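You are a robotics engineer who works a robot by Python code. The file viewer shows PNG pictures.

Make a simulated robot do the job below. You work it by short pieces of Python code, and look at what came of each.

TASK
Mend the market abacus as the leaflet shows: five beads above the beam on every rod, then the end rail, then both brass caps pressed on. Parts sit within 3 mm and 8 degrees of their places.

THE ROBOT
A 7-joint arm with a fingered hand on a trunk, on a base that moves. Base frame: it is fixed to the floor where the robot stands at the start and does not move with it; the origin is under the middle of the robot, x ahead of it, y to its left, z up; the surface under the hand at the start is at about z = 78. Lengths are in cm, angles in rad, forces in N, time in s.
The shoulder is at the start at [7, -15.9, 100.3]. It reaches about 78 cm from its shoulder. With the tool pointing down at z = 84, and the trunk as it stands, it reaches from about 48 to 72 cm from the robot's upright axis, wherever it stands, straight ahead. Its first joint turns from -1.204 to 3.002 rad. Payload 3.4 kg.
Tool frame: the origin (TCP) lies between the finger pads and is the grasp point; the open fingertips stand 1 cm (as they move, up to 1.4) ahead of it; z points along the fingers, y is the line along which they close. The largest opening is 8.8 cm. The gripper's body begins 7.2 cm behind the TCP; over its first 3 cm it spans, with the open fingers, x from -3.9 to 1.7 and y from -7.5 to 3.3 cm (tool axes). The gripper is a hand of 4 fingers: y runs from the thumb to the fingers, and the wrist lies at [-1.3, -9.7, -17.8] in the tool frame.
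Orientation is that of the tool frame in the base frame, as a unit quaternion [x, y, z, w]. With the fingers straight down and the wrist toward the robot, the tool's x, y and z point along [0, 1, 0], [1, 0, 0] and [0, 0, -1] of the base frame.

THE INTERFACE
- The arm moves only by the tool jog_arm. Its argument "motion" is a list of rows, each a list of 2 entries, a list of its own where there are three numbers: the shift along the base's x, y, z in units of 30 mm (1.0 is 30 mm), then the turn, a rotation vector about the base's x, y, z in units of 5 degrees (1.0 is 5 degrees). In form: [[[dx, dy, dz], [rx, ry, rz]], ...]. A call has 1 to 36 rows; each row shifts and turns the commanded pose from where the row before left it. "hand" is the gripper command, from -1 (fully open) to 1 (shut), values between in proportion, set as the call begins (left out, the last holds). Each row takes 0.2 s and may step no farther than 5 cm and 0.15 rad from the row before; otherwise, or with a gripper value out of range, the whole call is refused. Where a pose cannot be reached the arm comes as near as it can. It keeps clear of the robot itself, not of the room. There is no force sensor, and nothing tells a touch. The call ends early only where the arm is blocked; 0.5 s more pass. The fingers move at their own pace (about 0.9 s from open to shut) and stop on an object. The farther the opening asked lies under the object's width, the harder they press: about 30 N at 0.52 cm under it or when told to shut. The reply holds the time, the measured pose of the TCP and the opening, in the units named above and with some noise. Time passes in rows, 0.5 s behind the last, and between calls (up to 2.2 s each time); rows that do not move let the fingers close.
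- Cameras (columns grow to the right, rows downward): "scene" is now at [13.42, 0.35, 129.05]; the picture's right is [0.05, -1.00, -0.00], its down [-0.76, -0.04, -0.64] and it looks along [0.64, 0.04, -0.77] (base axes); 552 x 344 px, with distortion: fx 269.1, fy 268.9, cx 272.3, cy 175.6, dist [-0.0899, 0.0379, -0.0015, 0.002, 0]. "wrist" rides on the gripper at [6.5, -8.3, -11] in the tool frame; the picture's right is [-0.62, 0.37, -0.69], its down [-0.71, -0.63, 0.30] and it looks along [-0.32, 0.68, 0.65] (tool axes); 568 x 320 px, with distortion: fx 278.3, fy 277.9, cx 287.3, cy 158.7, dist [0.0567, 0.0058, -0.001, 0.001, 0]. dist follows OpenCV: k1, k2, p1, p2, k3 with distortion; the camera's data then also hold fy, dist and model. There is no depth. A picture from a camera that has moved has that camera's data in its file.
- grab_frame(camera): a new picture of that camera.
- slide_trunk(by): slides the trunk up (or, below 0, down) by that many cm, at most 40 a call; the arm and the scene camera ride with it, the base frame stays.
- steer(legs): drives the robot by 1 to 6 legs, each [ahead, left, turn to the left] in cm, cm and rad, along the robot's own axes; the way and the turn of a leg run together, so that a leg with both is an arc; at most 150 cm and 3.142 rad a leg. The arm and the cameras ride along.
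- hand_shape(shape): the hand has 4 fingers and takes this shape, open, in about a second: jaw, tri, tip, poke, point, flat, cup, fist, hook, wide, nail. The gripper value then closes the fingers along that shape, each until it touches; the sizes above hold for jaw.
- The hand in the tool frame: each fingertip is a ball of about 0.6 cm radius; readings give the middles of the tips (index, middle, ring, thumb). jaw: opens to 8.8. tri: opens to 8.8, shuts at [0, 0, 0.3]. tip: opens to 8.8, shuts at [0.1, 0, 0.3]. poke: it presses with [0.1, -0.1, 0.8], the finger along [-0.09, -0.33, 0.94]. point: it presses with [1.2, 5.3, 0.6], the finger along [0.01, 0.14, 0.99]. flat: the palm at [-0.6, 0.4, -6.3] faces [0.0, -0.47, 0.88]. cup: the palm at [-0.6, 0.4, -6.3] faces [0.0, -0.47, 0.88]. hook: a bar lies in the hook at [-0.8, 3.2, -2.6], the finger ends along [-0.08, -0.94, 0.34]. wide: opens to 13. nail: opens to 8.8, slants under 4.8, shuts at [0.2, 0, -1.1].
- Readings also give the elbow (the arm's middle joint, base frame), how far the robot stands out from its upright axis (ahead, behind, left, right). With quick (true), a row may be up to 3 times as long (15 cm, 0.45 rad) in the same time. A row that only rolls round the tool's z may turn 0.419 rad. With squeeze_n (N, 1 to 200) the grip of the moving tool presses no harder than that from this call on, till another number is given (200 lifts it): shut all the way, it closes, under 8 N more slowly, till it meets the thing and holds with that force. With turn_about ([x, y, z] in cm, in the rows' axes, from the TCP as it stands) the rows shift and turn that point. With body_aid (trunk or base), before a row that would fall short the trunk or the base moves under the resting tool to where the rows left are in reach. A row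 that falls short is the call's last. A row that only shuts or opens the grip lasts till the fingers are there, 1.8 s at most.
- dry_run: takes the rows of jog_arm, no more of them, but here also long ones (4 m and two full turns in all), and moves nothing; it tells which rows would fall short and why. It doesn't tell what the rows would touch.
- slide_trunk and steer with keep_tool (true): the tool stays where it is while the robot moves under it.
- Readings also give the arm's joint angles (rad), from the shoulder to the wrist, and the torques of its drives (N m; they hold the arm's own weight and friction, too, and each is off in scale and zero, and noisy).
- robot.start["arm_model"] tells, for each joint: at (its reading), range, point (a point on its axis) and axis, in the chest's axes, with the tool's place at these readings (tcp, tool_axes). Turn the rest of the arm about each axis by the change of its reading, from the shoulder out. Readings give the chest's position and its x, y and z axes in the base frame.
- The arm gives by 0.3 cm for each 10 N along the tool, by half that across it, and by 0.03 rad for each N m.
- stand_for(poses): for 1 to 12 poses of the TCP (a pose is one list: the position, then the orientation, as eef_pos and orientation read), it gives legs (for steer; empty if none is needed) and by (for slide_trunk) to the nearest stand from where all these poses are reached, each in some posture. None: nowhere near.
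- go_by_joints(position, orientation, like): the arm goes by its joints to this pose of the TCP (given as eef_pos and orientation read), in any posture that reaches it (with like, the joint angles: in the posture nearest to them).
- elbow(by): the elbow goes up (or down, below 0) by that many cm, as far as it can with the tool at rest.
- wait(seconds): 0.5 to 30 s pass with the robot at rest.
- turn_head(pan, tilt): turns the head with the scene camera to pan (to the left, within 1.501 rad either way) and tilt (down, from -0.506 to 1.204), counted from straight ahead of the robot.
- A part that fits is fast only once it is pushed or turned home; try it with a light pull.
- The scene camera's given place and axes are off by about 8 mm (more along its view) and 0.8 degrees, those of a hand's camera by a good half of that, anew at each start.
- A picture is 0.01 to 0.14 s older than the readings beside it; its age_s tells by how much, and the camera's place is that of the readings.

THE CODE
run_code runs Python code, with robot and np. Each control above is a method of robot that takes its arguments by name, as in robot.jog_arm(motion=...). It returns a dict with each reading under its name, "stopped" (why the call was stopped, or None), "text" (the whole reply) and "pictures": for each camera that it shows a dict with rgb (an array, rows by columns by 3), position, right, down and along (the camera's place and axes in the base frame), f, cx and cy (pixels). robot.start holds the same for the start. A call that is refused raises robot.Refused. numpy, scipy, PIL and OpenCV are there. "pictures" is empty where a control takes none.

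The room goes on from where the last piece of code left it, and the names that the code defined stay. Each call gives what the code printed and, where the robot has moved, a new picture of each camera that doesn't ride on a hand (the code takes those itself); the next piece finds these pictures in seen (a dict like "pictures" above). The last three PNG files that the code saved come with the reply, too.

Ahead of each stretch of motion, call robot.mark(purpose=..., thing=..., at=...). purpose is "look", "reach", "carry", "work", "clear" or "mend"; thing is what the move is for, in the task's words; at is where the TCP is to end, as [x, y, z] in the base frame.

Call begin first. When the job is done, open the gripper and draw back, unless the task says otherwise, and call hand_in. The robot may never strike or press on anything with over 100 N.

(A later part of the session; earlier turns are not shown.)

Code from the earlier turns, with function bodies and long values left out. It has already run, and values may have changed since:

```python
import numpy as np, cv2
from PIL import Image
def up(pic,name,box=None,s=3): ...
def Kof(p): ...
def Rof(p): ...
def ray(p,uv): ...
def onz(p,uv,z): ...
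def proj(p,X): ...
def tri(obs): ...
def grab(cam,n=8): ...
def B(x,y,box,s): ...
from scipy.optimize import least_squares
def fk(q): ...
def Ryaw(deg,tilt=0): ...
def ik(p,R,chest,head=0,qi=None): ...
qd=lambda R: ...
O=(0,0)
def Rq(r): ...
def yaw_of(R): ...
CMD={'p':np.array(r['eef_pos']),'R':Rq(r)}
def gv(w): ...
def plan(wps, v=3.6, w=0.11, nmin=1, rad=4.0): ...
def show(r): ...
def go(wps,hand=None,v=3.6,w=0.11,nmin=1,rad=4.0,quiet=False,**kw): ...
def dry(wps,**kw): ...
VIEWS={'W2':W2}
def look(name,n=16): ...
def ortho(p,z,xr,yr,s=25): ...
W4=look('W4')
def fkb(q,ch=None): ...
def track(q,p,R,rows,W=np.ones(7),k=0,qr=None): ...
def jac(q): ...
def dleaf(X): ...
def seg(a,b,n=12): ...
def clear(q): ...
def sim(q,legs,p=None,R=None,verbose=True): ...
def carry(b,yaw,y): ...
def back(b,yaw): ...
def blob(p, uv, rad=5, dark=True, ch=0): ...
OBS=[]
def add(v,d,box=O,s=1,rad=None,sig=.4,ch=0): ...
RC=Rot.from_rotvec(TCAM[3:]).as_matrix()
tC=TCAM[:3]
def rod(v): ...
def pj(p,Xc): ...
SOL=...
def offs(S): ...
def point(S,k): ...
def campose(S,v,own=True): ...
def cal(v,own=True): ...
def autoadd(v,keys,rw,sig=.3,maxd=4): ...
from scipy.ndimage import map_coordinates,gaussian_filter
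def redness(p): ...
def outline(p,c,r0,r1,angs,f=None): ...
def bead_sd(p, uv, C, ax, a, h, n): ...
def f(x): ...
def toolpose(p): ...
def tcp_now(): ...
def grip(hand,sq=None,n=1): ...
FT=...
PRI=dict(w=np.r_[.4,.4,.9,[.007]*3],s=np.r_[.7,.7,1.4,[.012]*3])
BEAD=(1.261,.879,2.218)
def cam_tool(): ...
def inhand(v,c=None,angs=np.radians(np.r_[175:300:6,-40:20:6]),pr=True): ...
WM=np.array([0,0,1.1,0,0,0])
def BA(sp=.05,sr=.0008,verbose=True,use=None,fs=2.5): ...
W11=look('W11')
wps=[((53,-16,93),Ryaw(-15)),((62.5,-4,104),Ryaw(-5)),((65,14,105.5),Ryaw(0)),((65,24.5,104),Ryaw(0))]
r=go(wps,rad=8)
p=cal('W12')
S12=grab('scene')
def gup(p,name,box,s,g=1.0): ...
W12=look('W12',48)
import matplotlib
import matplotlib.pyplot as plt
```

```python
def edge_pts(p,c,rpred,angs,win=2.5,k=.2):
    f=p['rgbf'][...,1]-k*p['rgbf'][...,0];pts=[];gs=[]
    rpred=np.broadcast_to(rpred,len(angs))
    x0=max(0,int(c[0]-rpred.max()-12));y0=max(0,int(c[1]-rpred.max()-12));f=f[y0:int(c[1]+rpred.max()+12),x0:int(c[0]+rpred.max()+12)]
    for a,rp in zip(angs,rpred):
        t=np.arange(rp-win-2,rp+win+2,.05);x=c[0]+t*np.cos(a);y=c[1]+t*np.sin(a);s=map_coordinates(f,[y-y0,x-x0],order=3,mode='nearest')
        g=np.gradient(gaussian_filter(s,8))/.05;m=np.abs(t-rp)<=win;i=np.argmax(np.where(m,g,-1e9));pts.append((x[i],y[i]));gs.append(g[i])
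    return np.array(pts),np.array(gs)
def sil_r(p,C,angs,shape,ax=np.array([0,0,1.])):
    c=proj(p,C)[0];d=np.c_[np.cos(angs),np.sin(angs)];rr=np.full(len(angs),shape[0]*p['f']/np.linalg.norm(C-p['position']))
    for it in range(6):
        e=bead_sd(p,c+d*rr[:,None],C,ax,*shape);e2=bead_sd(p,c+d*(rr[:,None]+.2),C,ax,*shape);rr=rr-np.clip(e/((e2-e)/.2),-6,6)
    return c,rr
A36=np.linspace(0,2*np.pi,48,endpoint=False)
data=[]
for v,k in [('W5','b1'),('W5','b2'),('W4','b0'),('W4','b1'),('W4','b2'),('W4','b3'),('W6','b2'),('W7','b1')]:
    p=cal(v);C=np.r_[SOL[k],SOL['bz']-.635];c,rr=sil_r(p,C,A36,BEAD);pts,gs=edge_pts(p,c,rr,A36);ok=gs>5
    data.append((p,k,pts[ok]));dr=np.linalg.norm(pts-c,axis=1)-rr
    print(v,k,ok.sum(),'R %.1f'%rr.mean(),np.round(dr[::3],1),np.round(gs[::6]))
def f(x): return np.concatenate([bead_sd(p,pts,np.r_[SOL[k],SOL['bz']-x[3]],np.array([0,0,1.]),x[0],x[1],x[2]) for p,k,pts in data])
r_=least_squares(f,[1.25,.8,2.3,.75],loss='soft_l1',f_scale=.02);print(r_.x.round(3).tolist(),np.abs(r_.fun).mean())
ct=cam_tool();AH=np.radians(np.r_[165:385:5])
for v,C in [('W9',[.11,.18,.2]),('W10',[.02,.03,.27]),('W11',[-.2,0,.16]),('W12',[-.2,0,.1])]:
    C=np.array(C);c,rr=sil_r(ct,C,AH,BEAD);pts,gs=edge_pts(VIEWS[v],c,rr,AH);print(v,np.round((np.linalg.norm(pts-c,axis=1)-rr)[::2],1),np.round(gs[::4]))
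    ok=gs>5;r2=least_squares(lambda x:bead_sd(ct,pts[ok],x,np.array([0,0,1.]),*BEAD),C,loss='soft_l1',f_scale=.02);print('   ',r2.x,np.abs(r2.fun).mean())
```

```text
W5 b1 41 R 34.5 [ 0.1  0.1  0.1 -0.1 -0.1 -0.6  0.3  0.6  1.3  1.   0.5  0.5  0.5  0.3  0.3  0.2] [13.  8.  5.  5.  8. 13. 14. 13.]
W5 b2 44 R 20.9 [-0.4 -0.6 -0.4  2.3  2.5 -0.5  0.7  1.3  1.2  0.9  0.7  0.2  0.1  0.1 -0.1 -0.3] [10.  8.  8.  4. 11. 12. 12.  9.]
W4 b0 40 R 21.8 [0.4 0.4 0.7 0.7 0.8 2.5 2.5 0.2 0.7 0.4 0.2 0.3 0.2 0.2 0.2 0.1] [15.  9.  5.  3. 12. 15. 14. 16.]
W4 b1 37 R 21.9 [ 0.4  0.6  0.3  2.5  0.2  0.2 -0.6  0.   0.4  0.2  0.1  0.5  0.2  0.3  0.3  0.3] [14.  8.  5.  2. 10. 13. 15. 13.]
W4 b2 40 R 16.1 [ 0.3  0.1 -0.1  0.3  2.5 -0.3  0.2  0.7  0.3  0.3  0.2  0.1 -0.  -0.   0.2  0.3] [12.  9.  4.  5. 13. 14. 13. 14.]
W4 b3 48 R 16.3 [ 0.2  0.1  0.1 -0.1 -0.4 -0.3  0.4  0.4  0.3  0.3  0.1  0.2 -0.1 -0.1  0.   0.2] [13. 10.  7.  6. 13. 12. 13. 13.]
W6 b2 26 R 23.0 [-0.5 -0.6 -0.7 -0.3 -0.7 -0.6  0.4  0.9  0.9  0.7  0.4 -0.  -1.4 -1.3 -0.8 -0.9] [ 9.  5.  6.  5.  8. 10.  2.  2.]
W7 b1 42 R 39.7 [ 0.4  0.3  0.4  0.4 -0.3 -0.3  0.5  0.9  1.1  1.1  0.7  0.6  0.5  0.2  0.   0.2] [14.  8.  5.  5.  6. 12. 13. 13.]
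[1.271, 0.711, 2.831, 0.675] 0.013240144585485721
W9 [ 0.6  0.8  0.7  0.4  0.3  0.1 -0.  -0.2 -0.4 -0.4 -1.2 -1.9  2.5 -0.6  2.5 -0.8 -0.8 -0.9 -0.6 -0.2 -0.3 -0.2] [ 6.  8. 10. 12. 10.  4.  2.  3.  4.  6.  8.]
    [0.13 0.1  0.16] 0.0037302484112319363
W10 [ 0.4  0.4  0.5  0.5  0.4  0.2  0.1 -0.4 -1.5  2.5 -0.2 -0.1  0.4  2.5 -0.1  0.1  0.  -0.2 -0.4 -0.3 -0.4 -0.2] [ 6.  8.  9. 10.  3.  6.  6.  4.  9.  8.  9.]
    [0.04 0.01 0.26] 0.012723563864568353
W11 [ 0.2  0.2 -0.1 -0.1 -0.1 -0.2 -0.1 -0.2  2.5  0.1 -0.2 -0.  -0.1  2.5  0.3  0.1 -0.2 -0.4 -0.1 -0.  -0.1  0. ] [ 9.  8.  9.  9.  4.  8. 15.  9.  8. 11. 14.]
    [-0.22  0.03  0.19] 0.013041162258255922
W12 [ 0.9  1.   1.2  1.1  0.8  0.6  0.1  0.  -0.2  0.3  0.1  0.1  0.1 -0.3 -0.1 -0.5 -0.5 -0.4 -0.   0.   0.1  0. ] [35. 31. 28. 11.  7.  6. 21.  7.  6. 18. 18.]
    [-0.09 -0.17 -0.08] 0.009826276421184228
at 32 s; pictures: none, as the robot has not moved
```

```python
NB={0:0,1:5,2:3,3:4,4:5,5:2,6:4,7:4,8:0}
LOBS={}   # view -> list of (rod, uv, sigma)
def rodpts(v,rods,kk=.42,pr=True,zlo=None,zhi=.45):
    p=cal(v);f=p['rgbf'][...,2]-kk*p['rgbf'][...,0];out=[];red=redness(p)
    for i in rods:
        T=point(SOL,'r%d'%i);rr=.2 if 0<i<8 else .35
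        L=(2.0+1.65*(5-NB[i])-(0 if v[0]=='W' else .3)) if 0<i<8 else 1.4
        if zlo: L=min(L,zlo)
        got=[]
        for dz in np.arange(zhi,L,.2 if v[0]=='W' else .25):
            X=T-[0,0,dz];uv=proj(p,X)[0];t=proj(p,X+[0,0,.1])[0]-uv;t/=np.linalg.norm(t);n=np.array([-t[1],t[0]])
            if not(8<uv[0]<p['rgb'].shape[1]-8 and 8<uv[1]<p['rgb'].shape[0]-8): continue
            d=(X-p['position'])@p['along'];w=np.linalg.norm(proj(p,X+rr*np.cross([0,0,1],X-p['position'])/np.linalg.norm((X-p['position'])[:2]))[0]-uv);c=0;ok=True
            for it in range(4):
                H=w+(2.6 if v[0]=='W' else 1.7);s=np.linspace(-H-1,H+1,81)+c;q=uv+s[:,None]*n;m=map_coordinates(f,[q[:,1],q[:,0]],order=1)
                a=m[s-c<-H].mean();b=m[s-c>H].mean()
                if min(a,b)<9 or max(a,b)>1.6*min(a,b): ok=False;break
                al=1-m/np.interp(s,[c-H,c+H],[a,b]);al=np.clip(al,-.3,1.0)*(np.abs(s-c)<=H)
                if al.max()<.25: ok=False;break
                ww=np.clip(al-.1,0,.6);c=(ww*s).sum()/ww.sum();wid=al.sum()*(s[1]-s[0])
            if ok and abs(c)<5 and .45<wid/(2*w)<1.5 and map_coordinates(red,[q[:,1],q[:,0]],order=1).max()<25: got.append((uv+c*n,c,wid/(2*w)*rr))
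        if len(got)>=3:
            cs=np.array([g[1] for g in got]);keep=np.abs(cs-np.median(cs))<.9
            for g,k in zip(got,keep):
                if k: out.append((i,g[0],(.12 if v[0]=='W' else .12)*np.sqrt(keep.sum())))
            if pr: print(v,i,keep.sum(),'off %.2f sd %.2f rad %.3f'%(cs[keep].mean(),cs[keep].std(),np.median([g[2] for g in got])))
    LOBS[v]=out
SOL.setdefault('lean',np.zeros(2))
def BA(sp=.05,sr=.001,verbose=True,use=None,fs=2.5):
    ob=[o for o in OBS if use is None or use(o[0])]
    vs=sorted({o[0] for o in ob}|{v for v in LOBS if LOBS[v] and (use is None or use(v))})
    for v in vs: SOL.setdefault('n'+v,np.zeros(6))
    keys=[k for k in SOL if k[0]!='n' or k[1:] in vs];sz=[len(SOL[k]) for k in keys];ix=np.r_[0,np.cumsum(sz)]
    un=lambda x:{k:x[ix[i]:ix[i+1]] for i,k in enumerate(keys)}
    by={v:[o for o in ob if o[0]==v] for v in vs}
    LA={v:(np.array([o[0] for o in LOBS[v]]),np.array([o[1] for o in LOBS[v]]),np.array([o[2] for o in LOBS[v]])) for v in vs if LOBS.get(v)}
    LR={v:(ray(VIEWS[v],LA[v][1])@Rof(VIEWS[v])) for v in LA}
    def res(x,det=False):
        S=un(x);out=[];D={};pc={};RT=np.array([point(S,'r%d'%i) for i in range(9)]);upv=np.r_[S['lean'],1]
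        for v in vs:
            R,t=campose(S,v);es=[]
            if by[v]:
                for o in by[v]:
                    if o[1] not in pc: pc[o[1]]=point(S,o[1])
                X=np.array([pc[o[1]] for o in by[v]]);e=pj(VIEWS[v],(X-t)@R)-np.array([o[2] for o in by[v]]);es.append(e.ravel())
                out.append((e/np.array([o[3] for o in by[v]])[:,None]).ravel())
            if v in LA:
                n=np.cross(RT[LA[v][0]]-t,upv);n/=np.linalg.norm(n,axis=1)[:,None];e=((LR[v]@R.T)*n).sum(1)*VIEWS[v]['f'];es.append(e);out.append(e/LA[v][2])
                D['L'+v]={int(i):round(float(e[LA[v][0]==i].mean()),2) for i in np.unique(LA[v][0])}
            D[v]=np.concatenate(es);f=1 if v[0]=='W' else fs
            out.append(S['n'+v]/(f*np.r_[[sp]*3,[sr]*3]))
        R=RC@rod(S['w'][3:]);t=tC+RC@S['w'][:3]
        e=pj(W4,(np.array([f[0] for f in FT])-t)@R)-np.array([f[1] for f in FT]);D['FT']=e;out.append((e/np.array([f[2] for f in FT])[:,None]).ravel())
        out+=[(S['w']-WM)/PRI['w'],S['s']/PRI['s'],S['pre']/[.3,.3,.004],S['lean']/.002]
        return D if det else np.concatenate(out)
    r_=least_squares(res,np.concatenate([SOL[k] for k in keys]),loss='soft_l1',f_scale=2,x_scale='jac',max_nfev=20);SOL.update(un(r_.x))
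    sd=un(np.sqrt(np.diag(np.linalg.pinv(r_.jac.T@r_.jac))))
    D=res(r_.x,True)
    print('cost',round(r_.cost,1),len(r_.fun)-len(r_.x))
    for k in keys:
        if k[0]!='n' and k in('w','s','bz','ab','sp','lean','rail'): print(k,np.round(SOL[k],4).tolist(),'+-',np.round(sd[k],3).tolist())
    if verbose:
        for v in vs: print(v,'rms %.2f'%np.sqrt((D[v]**2).mean()),'max %.2f'%np.abs(D[v]).max(),np.round(SOL['n'+v]*[1,1,1,100,100,100],2),D.get('L'+v,''))
    return D
add('W12',dict(r2=(105,158),r3=(277,312),r4=(424,442),r5=(539,555),r6=(645,655),r8=(865,826)),O,3,None,.8)
add('S12',dict(r4=(112,628),r5=(286,606),r6=(452,590),r7=(624,572),r8=(775,490)),(170,110),14,None,.6)
WM[2]=.85;PRI['w'][2]=.2
D=BA(verbose=False)
for v in ['W2','W3','W12','S4','S12','S1']: rodpts(v,range(9))
D=BA()
```

```text
cost 40.0 252
w [0.3862, 0.2706, 0.6962, -0.0029, 0.0009, -0.004] +- [0.05, 0.043, 0.141, 0.002, 0.003, 0.002]
s [0.2622, -0.4766, -0.5217, 0.003, -0.0082, 0.0094] +- [0.208, 0.243, 0.149, 0.004, 0.003, 0.002]
ab [65.1255, 30.7263, 99.1295, -0.0227, 1.4928] +- [0.118, 0.067, 0.132, 0.003, 0.044]
rail [60.2176, -24.0463, 81.3775, -0.3902] +- [0.089, 0.098, 0.123, 0.003]
sp [2.9989, 11.7977] +- [0.006, 0.022]
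bz [80.2277] +- [0.12]
lean [0.0, -0.0] +- [0.002, 0.002]
W2 0 5 off -0.04 sd 0.24 rad 0.339
W2 1 8 off -0.09 sd 0.02 rad 0.155
W2 2 25 off 0.00 sd 0.13 rad 0.168
W2 3 16 off -0.17 sd 0.08 rad 0.165
W3 1 5 off -0.03 sd 0.08 rad 0.188
W3 2 24 off -0.22 sd 0.04 rad 0.171
W3 3 16 off -0.29 sd 0.05 rad 0.171
W3 4 8 off -0.40 sd 0.02 rad 0.168
W3 5 32 off -0.44 sd 0.12 rad 0.174
W3 6 16 off -0.42 sd 0.09 rad 0.165
W3 7 16 off -0.40 sd 0.07 rad 0.162
W3 8 4 off -0.31 sd 0.10 rad 0.381
W12 2 23 off -0.43 sd 0.17 rad 0.182
W12 3 14 off -0.62 sd 0.06 rad 0.181
W12 4 7 off -0.50 sd 0.22 rad 0.185
W12 5 28 off -0.54 sd 0.13 rad 0.182
W12 6 15 off -0.35 sd 0.16 rad 0.185
W12 7 13 off -0.19 sd 0.12 rad 0.176
S4 2 6 off -0.73 sd 0.30 rad 0.140
S4 5 13 off -0.58 sd 0.34 rad 0.153
S4 6 4 off -0.94 sd 0.19 rad 0.114
S12 2 5 off -0.54 sd 0.39 rad 0.116
S12 3 3 off -0.70 sd 0.17 rad 0.122
S12 4 5 off -0.14 sd 0.15 rad 0.181
S12 5 18 off -0.33 sd 0.25 rad 0.153
S12 6 6 off -0.27 sd 0.45 rad 0.169
S12 7 7 off -0.74 sd 0.13 rad 0.112
S12 8 3 off -1.16 sd 0.01 rad 0.199
S1 0 4 off -0.38 sd 0.26 rad 0.276
S1 5 8 off -0.72 sd 0.25 rad 0.110
S1 6 5 off -0.50 sd 0.25 rad 0.100
S1 7 3 off -0.78 sd 0.01 rad 0.104
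cost 109.7 617
w [0.3809, 0.2758, 0.759, -0.0029, 0.0013, -0.0033] +- [0.045, 0.04, 0.132, 0.002, 0.002, 0.002]
s [0.4529, -0.4676, -0.4723, 0.0034, -0.0101, 0.0108] +- [0.176, 0.227, 0.134, 0.003, 0.003, 0.002]
ab [65.1602, 30.7644, 99.1062, -0.0247, 1.5129] +- [0.11, 0.062, 0.12, 0.003, 0.043]
rail [60.2202, -24.056, 81.369, -0.3913] +- [0.085, 0.092, 0.115, 0.003]
sp [2.992, 11.7732] +- [0.005, 0.02]
bz [80.2169] +- [0.116]
lean [0.0001, -0.0021] +- [0.002, 0.002]
S0 rms 0.14 max 0.32 [ 0.05  0.02  0.03  0.02 -0.04 -0.04] 
S1 rms 0.24 max 0.70 [-0.01  0.01 -0.01 -0.04 -0.03  0.04] {0: -0.09, 5: -0.21, 6: 0.03, 7: -0.18}
S12 rms 0.36 max 0.80 [-0.06 -0.05  0.05  0.14  0.06 -0.11] {2: -0.17, 3: -0.26, 4: 0.32, 5: 0.16, 6: 0.29, 7: -0.11, 8: -0.45}
S4 rms 0.32 max 0.87 [ 0.03  0.01 -0.06 -0.03 -0.03  0.12] {2: -0.19, 5: 0.04, 6: -0.26}
W0 rms 0.12 max 0.26 [-0.03 -0.01 -0.03 -0.01  0.08  0.03] 
W1 rms 0.08 max 0.17 [ 0.03  0.01  0.01  0.02 -0.07 -0.03] 
W12 rms 0.29 max 2.12 [-0.02  0.09 -0.02  0.03  0.03  0.05] {2: 0.01, 3: -0.05, 4: 0.03, 5: -0.06, 6: -0.0, 7: 0.02}
W2 rms 0.15 max 0.44 [ 0.    0.02 -0.    0.04  0.    0.01] {0: -0.01, 1: -0.04, 2: 0.1, 3: -0.04}
W3 rms 0.11 max 0.48 [ 0.04 -0.1   0.01 -0.06 -0.04 -0.08] {1: 0.02, 2: -0.01, 3: -0.01, 4: -0.06, 5: -0.04, 6: -0.04, 7: -0.03, 8: 0.02}
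W4 rms 0.17 max 0.57 [-0.05 -0.01 -0.06 -0.03  0.1  -0.02] 
W5 rms 0.32 max 0.88 [ 0.01 -0.05  0.02  0.   -0.05 -0.05] 
W6 rms 0.10 max 0.22 [ 0.02 -0.02  0.07 -0.03 -0.03  0.01] 
W7 rms 0.04 max 0.05 [ 0.02  0.04  0.    0.01 -0.01  0.03] 
W8 rms 0.08 max 0.17 [-0.01  0.03 -0.01  0.01  0.02  0.03]
at 32 s; pictures: none, as the robot has not moved
```

```python
OBS[:]=[(o[0],o[1],o[2],1.0) if (o[0][0]=='S' and o[1][0]=='r') else o for o in OBS]
D=BA(verbose=False)
def beadfit(vw,vs=None,C0=(-.17,-.05,.05),shape=None,free=False,pr=True,zprior=None):
    # bead centre in the tool frame from the wrist outline (and the scene outline)
    shape=shape or BEAD2
    ct=cam_tool();pw=cal(vw);Rt=Rof(pw)@Rof(ct).T;tt=pw['position']-Rt@ct['position'];C=np.array(C0,float);Z=np.array([0,0,1.])
    for it in range(2):
        c,rr=sil_r(ct,C,AH,shape);pts,gs=edge_pts(VIEWS[vw],c,rr,AH,win=4 if it==0 else 2);pts=pts[gs>5]
        if vs:
            ps=cal(vs);AS=np.radians(np.r_[-75:85:10]);c,rr=sil_r(ps,Rt@C+tt,AS,shape);p2,g2=edge_pts(VIEWS[vs],c,rr,AS,win=1.6,k=.25);p2=p2[g2>8]
        def f(x):
            sh=(x[3],x[4],x[5]) if free else shape
            o=[bead_sd(ct,pts,x[:3],Z,*sh)/.02]
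            if vs: o.append(bead_sd(ps,p2,Rt@x[:3]+tt,Z,*sh)/.05)
            if free: o.append((np.array(sh)-shape)/[.02,.1,.3])
            if zprior: o.append([(x[2]-zprior[0])/zprior[1]])
            return np.concatenate(o)
        r_=least_squares(f,np.r_[C,shape] if free else C,loss='soft_l1');C=r_.x[:3]
    if pr: print(vw,vs,'tool',r_.x.round(3).tolist(),'base',(Rt@C+tt).round(3).tolist(),'px',proj(ct,C)[0],'res',np.abs(r_.fun[:len(pts)]).mean().round(2),len(pts),(np.round(r_.fun[len(pts):],1) if vs else ''))
    return C,Rt@C+tt
BEAD2=(1.265,.86,2.4)
beadfit('W12');beadfit('W12','S12');beadfit('W12','S12',free=True)
C,Xb=beadfit('W12','S12',pr=False)
T=point(SOL,'r5');print(T)
tgt=CMD['p']+(T+[0,0,.18+.82+1.3]-Xb);print(tgt)
robot.mark(purpose='carry',thing='first bead to rod 5',at=tgt.tolist())
r=go([(tgt,Ryaw(0))],v=1.5)
W13=look('W13',32);S13=grab('scene');VIEWS['S13']=S13
gup(W13,'a.png',(60,60,330,300),5,1.3);gup(S13,'b.png',(160,110,240,185),12,1.3)
```

```text
cost 95.4 617
w [0.3827, 0.2726, 0.774, -0.0031, 0.0012, -0.0037] +- [0.046, 0.04, 0.132, 0.002, 0.002, 0.002]
s [0.5196, -0.5815, -0.4679, 0.0017, -0.0109, 0.011] +- [0.184, 0.236, 0.137, 0.004, 0.003, 0.002]
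ab [65.1644, 30.7606, 99.0976, -0.0246, 1.5273] +- [0.111, 0.063, 0.121, 0.003, 0.052]
rail [60.2237, -24.0619, 81.3573, -0.391] +- [0.085, 0.093, 0.115, 0.003]
sp [2.9922, 11.7704] +- [0.005, 0.02]
bz [80.2171] +- [0.116]
lean [-0.0003, -0.0012] +- [0.002, 0.002]
W12 None tool [-0.104, -0.177, -0.05] base [64.708, 24.259, 104.098] px [270.52 213.21] res 0.46 42 
W12 S12 tool [-0.201, -0.017, 0.14] base [64.868, 24.16, 103.909] px [270.58 212.71] res 0.85 42 [ 7.   2.1  1.2  1.6  2.3  2.3  1.8  0.7  0.4  0.2  0.7 -7.3 -7.8]
W12 S12 tool [-0.235, -0.031, 0.158, 1.303, 0.805, 2.558] base [64.854, 24.126, 103.891] px [270.67 213.39] res 0.49 43 [ 7.   5.7  0.6 -0.   0.4  0.8  0.8  0.2 -0.6 -0.7 -1.  -0.4  0.6 -8.3  1.9 -0.6  0.5]
[65.09 27.77 99.1 ]
[ 65.22  28.11 101.49]
t 33.0 stop None pos [65.26, 28.22, 101.54] err [0.04 0.11 0.05] rot err [-0.08 -0.24 -0.32] w 1.57 
   q [1.634, 0.913, 1.7, 1.541, -2.157, -1.541, 1.229] elb [44.08, 0.05, 113.8] chz 112.45 
   tq [10.93, -0.59, 5.77, 0.22, -0.36, 0.25, 0.01] tips [[0.71, 1.23, 0.37], [-0.64, 1.54, 0.25], [-2.24, -0.42, -5.49], [0.06, -1.55, 0.19]]
at 33 s; pictures: scene, a.png, b.png
```

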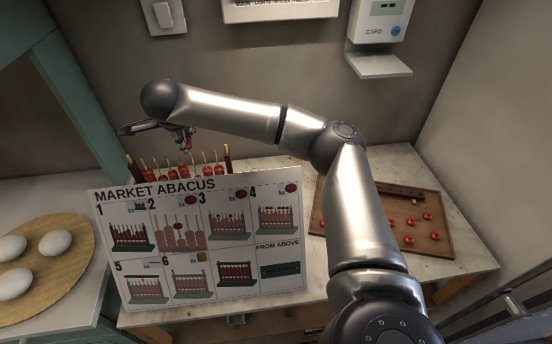

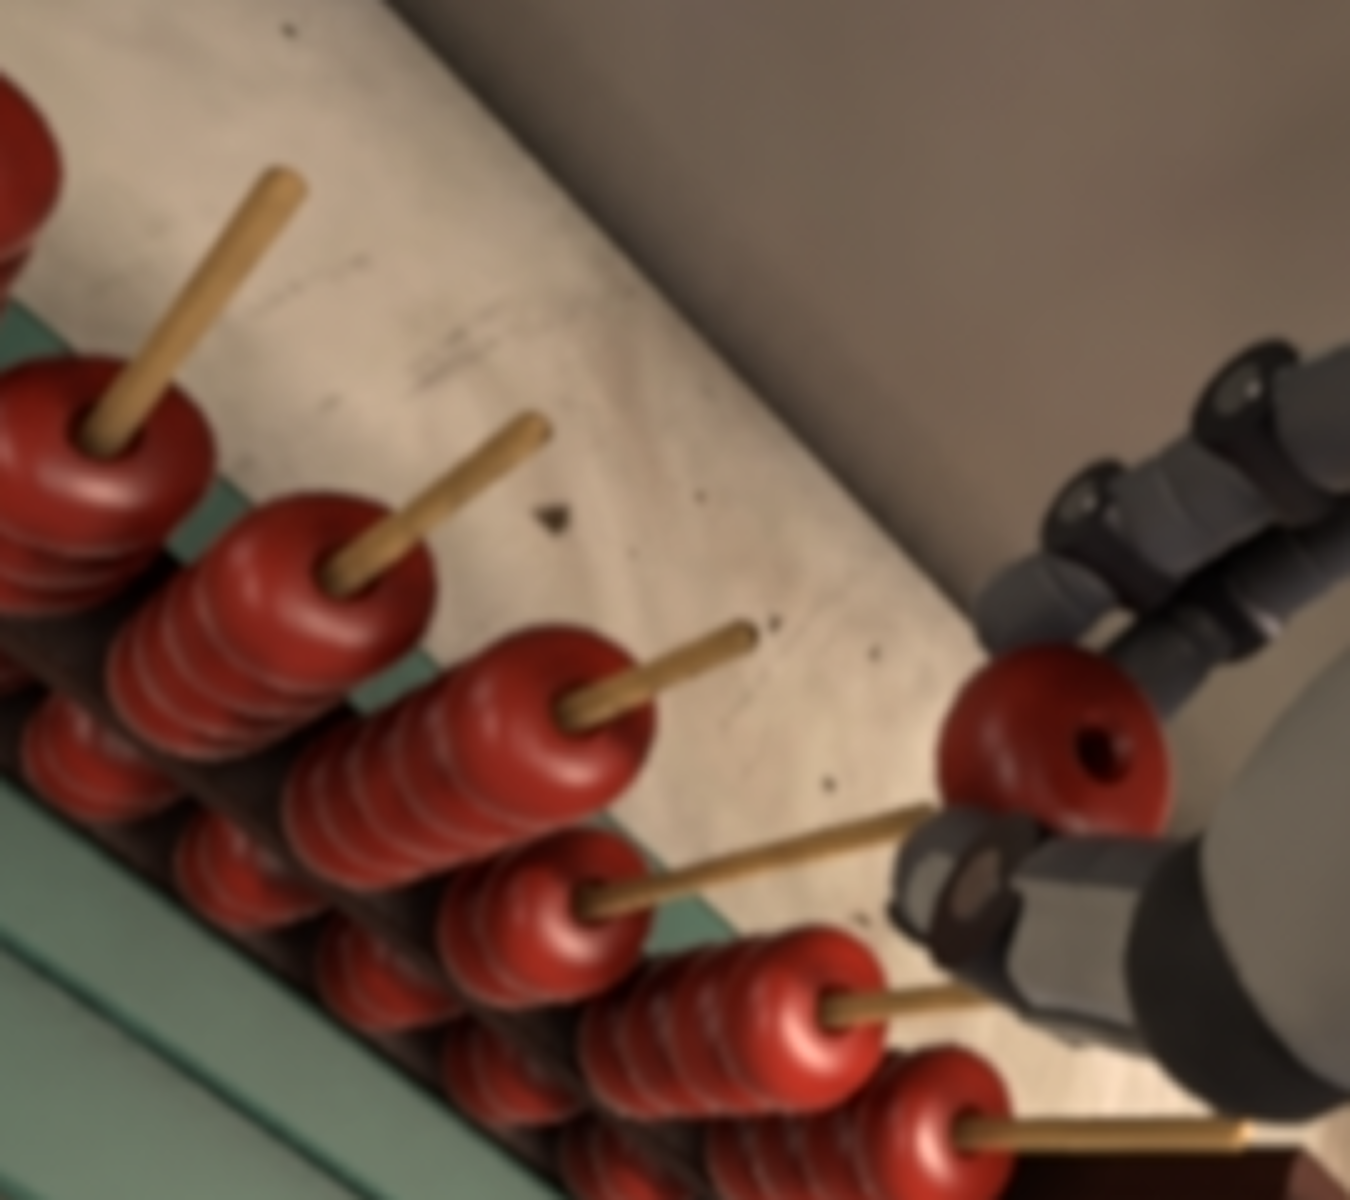

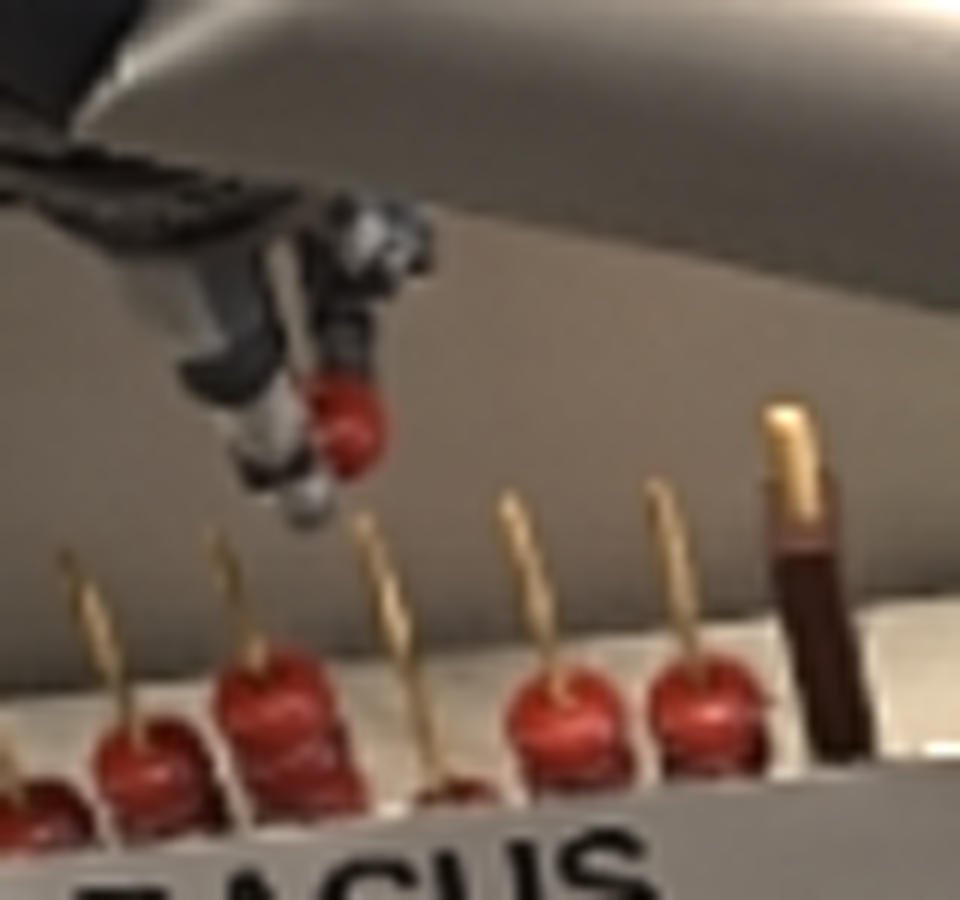

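```python
BEAD2=(1.30,.805,2.55)
add('W13',dict(r2=(284,187),r3=(533,429),r4=(743,636)),(60,60),5,None,.8)
D=BA(verbose=False)
rodpts('W13',range(9));rodpts('S13',range(9),pr=False)
D=BA(verbose=False);print(D['LW13'],D['LS13'],SOL['nW13'],SOL['nS13'])
beadfit('W13');beadfit('W13','S13',free=True);C,Xb=beadfit('W13','S13');beadfit('W12','S12')
T=point(SOL,'r5');print('rod',T,'bead-rod',Xb-T)
def overlay(v,X,name,box,s,shape=None,rods=(),g=1.3):
    p=cal(v);im=np.clip(p['rgbf'][box[1]:box[3],box[0]:box[2]]*g,0,255).astype(np.uint8);im=cv2.resize(im,None,fx=s,fy=s,interpolation=cv2.INTER_CUBIC)
    to=lambda uv:tuple(((np.array(uv)-box[:2]+.5)*s-.5).round().astype(int).tolist())
    if X is not None:
        c,rr=sil_r(p,X,A36,shape or BEAD2)
        for a,q in zip(A36,rr): cv2.circle(im,to(c+q*np.array([np.cos(a),np.sin(a)])),2,(0,255,0),-1)
        for a in A36[::2]: cv2.circle(im,to(proj(p,X+[.33*np.cos(a),.33*np.sin(a),.78])[0]),1,(0,255,255),-1)
    for i in rods:
        T=point(SOL,'r%d'%i)
        for dz in np.arange(-4,4.1,.5): cv2.circle(im,to(proj(p,T+[0,0,dz])[0]),3 if dz==0 else 1,(0,0,255),-1)
    Image.fromarray(im).save(name)
overlay('W13',Xb,'a.png',(200,170,310,260),10,rods=[5]);overlay('S13',Xb,'b.png',(170,130,220,180),18,rods=[4,5,6])
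```

```text
cost 97.7 623
w [0.4035, 0.2661, 0.7547, -0.0033, -0.0002, -0.0045] +- [0.044, 0.04, 0.129, 0.002, 0.002, 0.002]
s [0.5488, -0.5641, -0.4665, 0.0014, -0.0113, 0.0104] +- [0.182, 0.235, 0.137, 0.004, 0.003, 0.002]
ab [65.104, 30.7537, 99.0919, -0.0237, 1.535] +- [0.105, 0.058, 0.117, 0.003, 0.052]
rail [60.2097, -24.0385, 81.3667, -0.3902] +- [0.081, 0.091, 0.112, 0.003]
sp [2.9908, 11.765] +- [0.005, 0.019]
bz [80.2407] +- [0.113]
lean [-0.0, -0.0012] +- [0.002, 0.002]
W13 2 22 off 0.04 sd 0.10 rad 0.178
W13 3 14 off -0.16 sd 0.04 rad 0.183
W13 4 8 off -0.31 sd 0.04 rad 0.187
W13 5 28 off -0.44 sd 0.15 rad 0.185
W13 6 3 off -0.33 sd 0.08 rad 0.182
cost 118.6 740
w [0.4107, 0.2697, 0.7716, -0.0032, -0.0007, -0.005] +- [0.043, 0.039, 0.125, 0.002, 0.002, 0.002]
s [0.643, -0.5781, -0.4989, 0.0003, -0.0121, 0.0101] +- [0.173, 0.233, 0.134, 0.003, 0.003, 0.002]
ab [65.1179, 30.7543, 99.0754, -0.0232, 1.5376] +- [0.1, 0.057, 0.112, 0.003, 0.051]
rail [60.2186, -24.043, 81.3534, -0.3896] +- [0.079, 0.088, 0.109, 0.003]
sp [2.9901, 11.7641] +- [0.005, 0.019]
bz [80.2323] +- [0.111]
lean [0.0, -0.001] +- [0.002, 0.002]
{2: 0.02, 3: 0.01, 4: -0.02, 5: -0.07, 6: 0.06} {2: -0.07, 3: -0.15, 4: 0.46, 5: 0.2, 6: -0.21, 7: -0.19} [ 0.04  0.02  0.07  0.   -0.    0.  ] [-0.11 -0.05 -0.   -0.    0.   -0.  ]
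W13 None tool [-0.216, -0.053, 0.118] base [65.125, 27.922, 101.378] px [270.65 213.35] res 0.39 42 
W13 S13 tool [-0.286, 0.063, 0.272, 1.292, 0.853, 2.59] base [65.242, 27.851, 101.225] px [270.5  213.03] res 0.4 42 [ 3.6  2.6  7.2  3.6 -0.1 -2.1 -1.9 -1.9 -1.4 -0.4  0.7  0.6  0.5  1.   1.   0.5 -0.4  0.5  0.1]
W13 S13 tool [-0.259, 0.016, 0.203] base [65.195, 27.879, 101.294] px [270.65 213.14] res 0.5 42 [ 3.9  3.   7.6  4.7  1.  -1.6 -1.4 -1.2 -0.5  0.9  1.9  1.9  2.   2.5  2.4  1.1]
W12 S12 tool [-0.235, -0.029, 0.151] base [64.836, 24.12, 103.869] px [270.66 213.34] res 0.52 43 [ 7.4  5.8  0.6  0.1  0.3  0.8  1.   0.5 -0.4 -0.4 -0.9 -0.2  0.8 -8.1]
rod [65.05 27.77 99.08] bead-rod [0.15 0.11 2.22]
at 33 s; pictures: a.png, b.png
```

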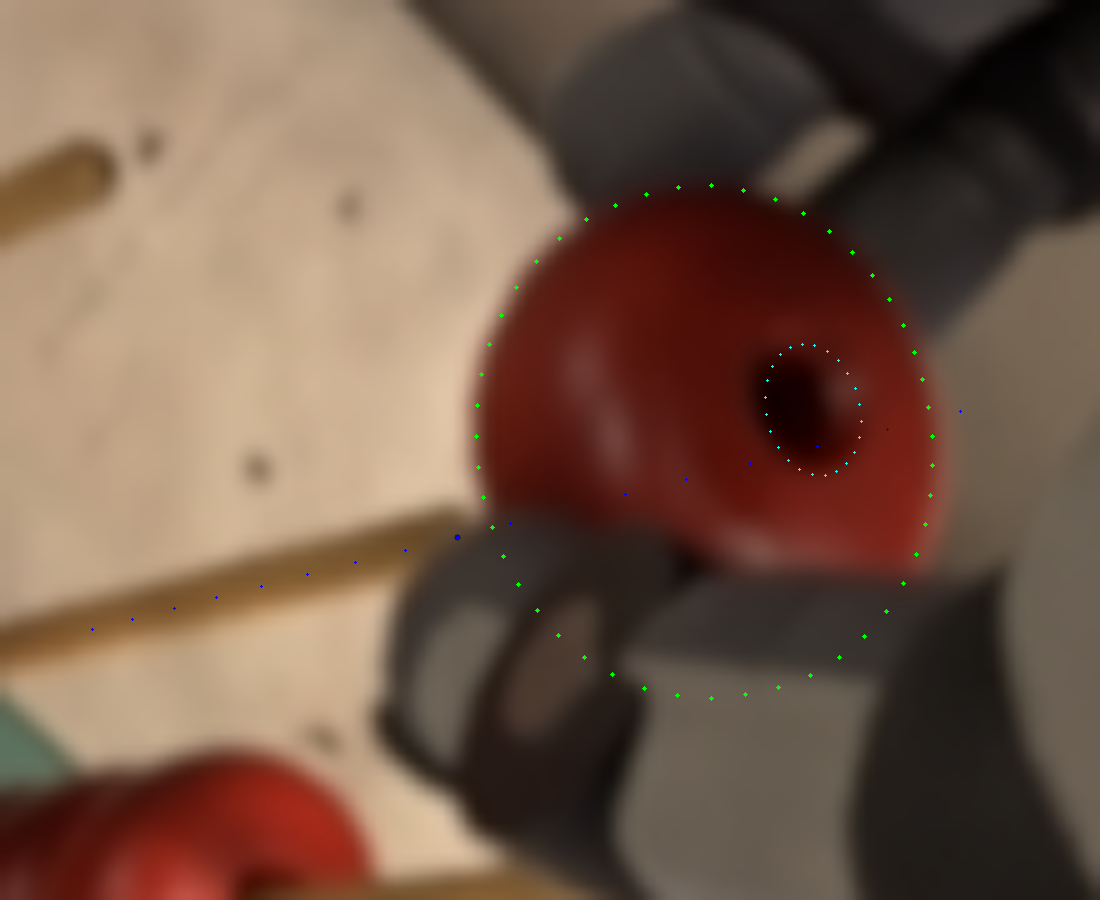

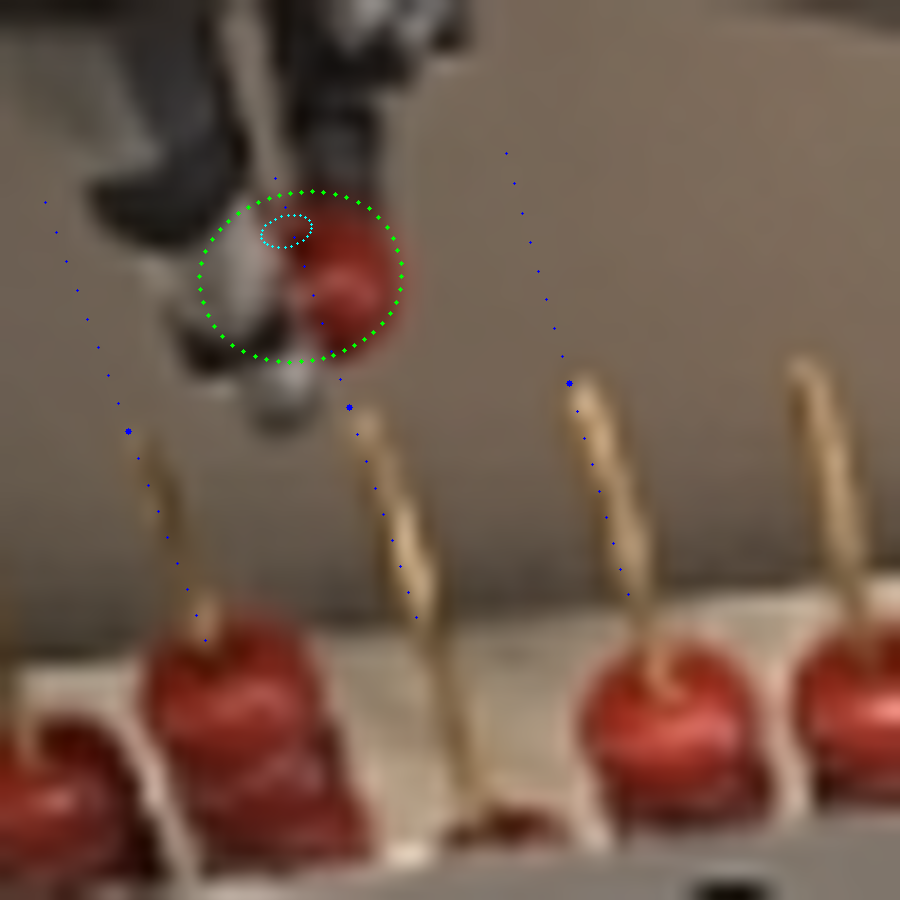

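```python
def localize(v,rods=range(9),sp=.06,sr=.0012,pr=True):
    SOL['n'+v]=np.zeros(6)
    RT=np.array([point(SOL,'r%d'%i) for i in range(9)]);upv=np.r_[SOL['lean'],1]
    for it in range(2):
        rodpts(v,rods,pr=False);L=LOBS[v]
        if not L: print('no rods');return
        ii=np.array([o[0] for o in L]);dr=ray(VIEWS[v],np.array([o[1] for o in L]))@Rof(VIEWS[v]);sg=np.array([o[2] for o in L])
        def f(x,raw=False):
            SOL['n'+v]=x;R,t=campose(SOL,v);n=np.cross(RT[ii]-t,upv);n/=np.linalg.norm(n,axis=1)[:,None];e=((dr@R.T)*n).sum(1)*VIEWS[v]['f']
            return e if raw else np.r_[e/sg,x/np.r_[[sp]*3,[sr]*3]]
        r_=least_squares(f,SOL['n'+v],loss='soft_l1',f_scale=2,x_scale=[1,1,1,.05,.05,.05]);e=f(r_.x,True)
    if pr: print(v,'n',np.round(r_.x*[1,1,1,100,100,100],2),{int(i):(int((ii==i).sum()),round(float(e[ii==i].mean()),2)) for i in np.unique(ii)})
def tool_of(v):
    ct=cam_tool();pw=cal(v);Rt=Rof(pw)@Rof(ct).T;return pw['position']-Rt@ct['position'],Rt
C1=np.array([-.24,-.02,.16])
t,R=tool_of('W13');Xb=t+R@C1;d=T+[0,0,1.2]-Xb;print(d)
r=go([(CMD['p']+d,Ryaw(0))],v=.6)
W14=look('W14',32);S14=grab('scene');VIEWS['S14']=S14
localize('W14');localize('S14',sp=.12,sr=.002)
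beadfit('W14');beadfit('W14','S14');t,R=tool_of('W14');Xb=t+R@C1;print('bead-rod',Xb-T)
overlay('W14',Xb,'a.png',(200,170,310,260),10,rods=[5]);overlay('S14',Xb,'b.png',(170,130,220,180),18,rods=[4,5,6])
```

```text
[-0.11 -0.13 -1.06]
t 33.9 stop None pos [65.07, 28.03, 100.53] err [-0.04  0.05  0.1 ] rot err [-0.    0.16 -0.16] w 1.71 
   q [1.62, 0.923, 1.689, 1.56, -2.155, -1.527, 1.244] elb [44.28, 0.02, 113.71] chz 112.45 
   tq [10.86, 0.56, 6.14, -0.15, -0.21, 0.19, -0.07] tips [[0.78, 1.28, 0.29], [-0.64, 1.54, 0.25], [-2.24, -0.42, -5.49], [0.09, -1.54, 0.08]]
W14 n [-0.1   0.07  0.    0.01  0.05 -0.06] {2: (23, -0.03), 3: (16, 0.03), 4: (8, 0.07), 5: (24, -0.06), 8: (5, -0.03)}
S14 n [-0.15 -0.06 -0.   -0.02  0.19  0.  ] {2: (6, -0.06), 3: (9, -0.04), 4: (4, 0.32), 5: (13, 0.15), 6: (3, -0.1), 7: (4, -0.28)}
W14 None tool [-0.25, 0.03, 0.236] base [64.901, 27.811, 100.256] px [270.25 212.94] res 0.53 42 
W14 S14 tool [-0.246, 0.022, 0.229] base [64.893, 27.815, 100.262] px [270.23 212.98] res 0.52 42 [ 2.9 -3.   7.6  2.6 -1.7 -2.7 -2.5 -2.5 -2.  -0.4  1.1  2.1  1.9  1.7  1.5  1.7]
bead-rod [-0.2   0.06  1.26]
at 34 s; pictures: scene, a.png, b.png
```

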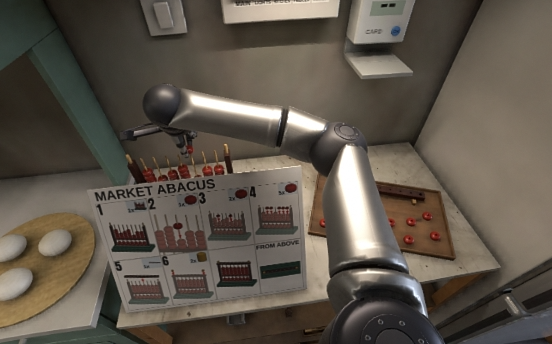

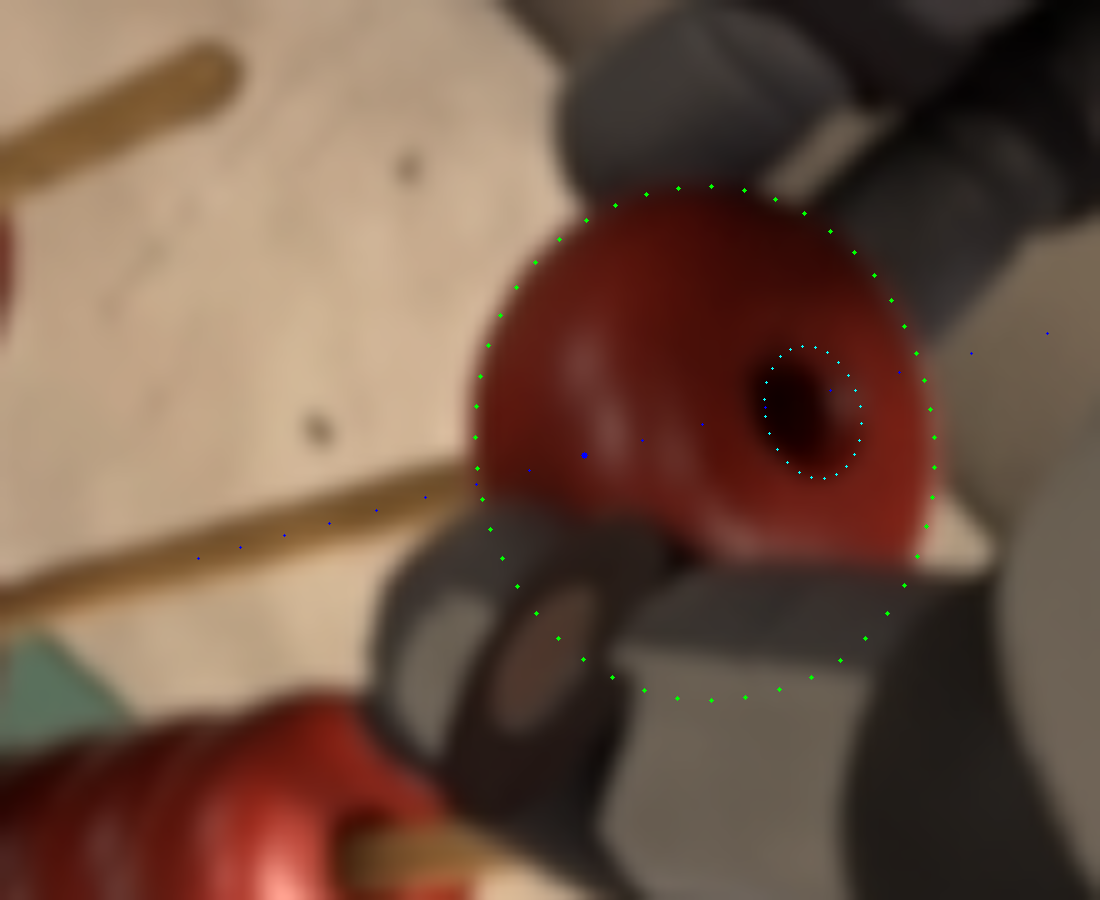

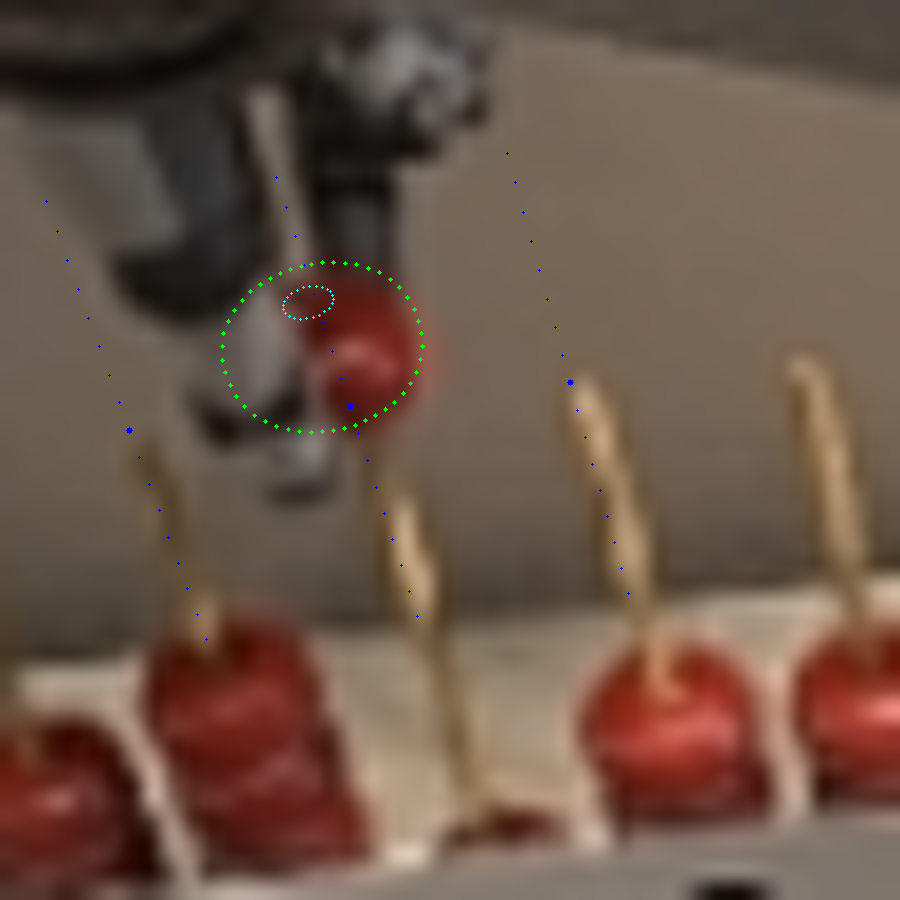

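```python
NV=[14]
def measure(rodi,C=None,pic=True,scene=True,n=24):
    NV[0]+=1;w='W%d'%NV[0];s='S%d'%NV[0];look(w,n);localize(w)
    if scene: VIEWS[s]=grab('scene',4);localize(s,sp=.12,sr=.002,pr=False)
    T=point(SOL,'r%d'%rodi);Cw,Xw=beadfit(w,C0=C if C is not None else (-.2,0,.15))
    t,R=tool_of(w);print('tilt',np.degrees(R[:2,2]),'yaw',round(yaw_of(R),2),'| wrist-only bead-rod',Xw-T)
    Xb=Xw
    if C is not None:
        # keep the known depth along the ray, take the direction from this picture
        o=cam_tool()['position'];d=(Cw-o)/np.linalg.norm(Cw-o);Cc=o+d*np.linalg.norm(np.array(C)-o);Xb=t+R@Cc;print('fixed depth',Cc,'bead-rod',Xb-T)
    if pic:
        overlay(w,Xb,'a.png',(200,170,310,260),8,rods=[rodi])
        if scene:
            u=proj(cal(s),T)[0].astype(int);overlay(s,Xb,'b.png',(u[0]-22,u[1]-24,u[0]+26,u[1]+26),14,rods=[rodi])
    return Xb-T
C1=np.array([-.24,0,.19])
r=go([(CMD['p']+[.16,-.05,-.22],Ryaw(0))],v=.6)
e=measure(5,C1)
```

```text
t 34.5 stop None pos [65.19, 28.07, 100.38] err [-0.08  0.14  0.17] rot err [-0.    0.32 -0.16] w 1.71 
   q [1.618, 0.923, 1.688, 1.552, -2.157, -1.52, 1.241] elb [44.28, 0.02, 113.71] chz 112.45 
   tq [11.0, -0.49, 5.94, -0.04, -0.37, 0.24, -0.05] tips [[0.78, 1.28, 0.29], [-0.64, 1.54, 0.25], [-2.24, -0.42, -5.49], [0.09, -1.54, 0.08]]
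W15 n [-0.01  0.1   0.    0.01  0.01  0.  ] {2: (22, -0.01), 3: (15, 0.01), 4: (8, 0.05), 5: (23, -0.05)}
W15 None tool [-0.245, 0.024, 0.226] base [65.114, 27.73, 100.106] px [270.27 212.94] res 0.54 42 
tilt [-0.26  0.1 ] yaw -0.31 | wrist-only bead-rod [ 0.07 -0.03  1.03]
fixed depth [-0.23  0.    0.2 ] bead-rod [ 0.04 -0.02  1.06]
at 35 s; pictures: scene, a.png, b.png
```

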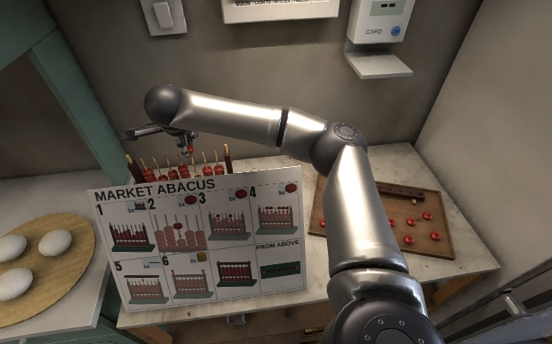

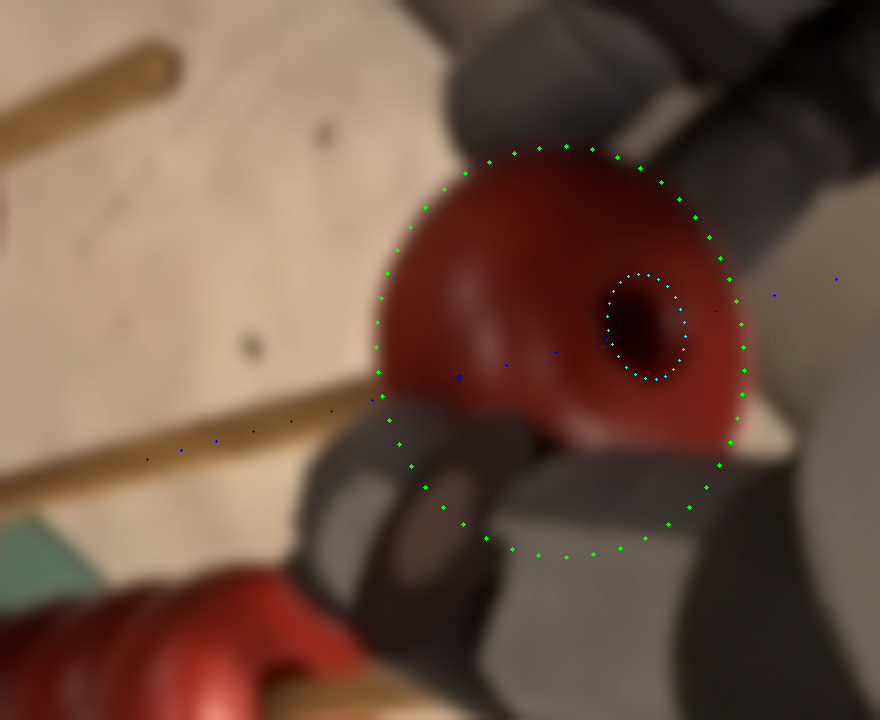

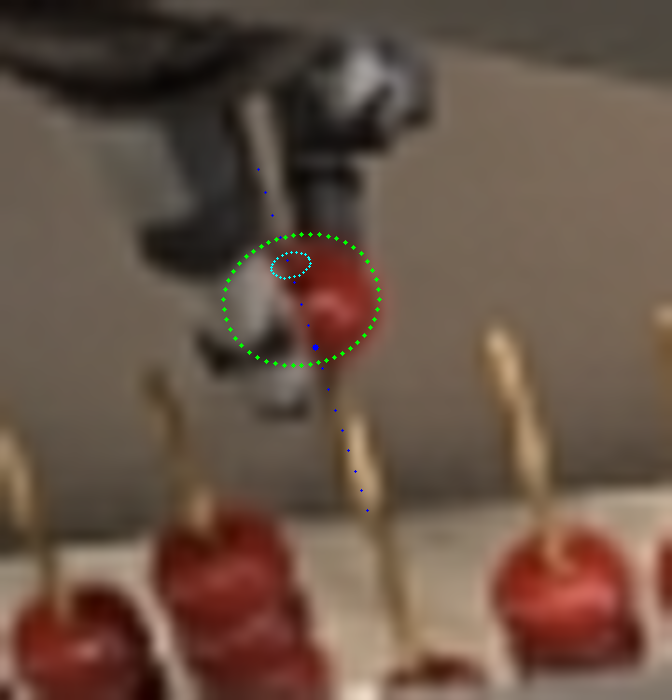

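```python
r=go([(CMD['p']+[0,0,-.65],Ryaw(0))],v=.3)
e=measure(5,C1)
```

```text
t 35.7 stop None pos [65.31, 28.03, 99.72] err [0.04 0.1  0.16] rot err [-0.    0.32 -0.16] w 1.71 
   q [1.607, 0.927, 1.679, 1.553, -2.162, -1.506, 1.248] elb [44.23, 0.01, 113.42] chz 112.45 
   tq [10.97, 0.37, 5.81, 0.12, -0.31, 0.23, 0.02] tips [[0.78, 1.28, 0.29], [-0.64, 1.54, 0.25], [-2.24, -0.42, -5.49], [0.1, -1.57, 0.25]]
W16 n [-0.07  0.09  0.    0.03  0.04 -0.  ] {2: (23, -0.01), 3: (16, 0.04), 4: (8, 0.02), 5: (21, -0.04)}
W16 None tool [-0.26, 0.011, 0.206] base [65.175, 27.704, 99.447] px [270.59 213.24] res 0.46 41 
tilt [-0.26  0.01] yaw -0.19 | wrist-only bead-rod [ 0.13 -0.06  0.37]
fixed depth [-0.25 -0.    0.19] bead-rod [ 0.11 -0.05  0.39]
at 36 s; pictures: scene, a.png, b.png
```

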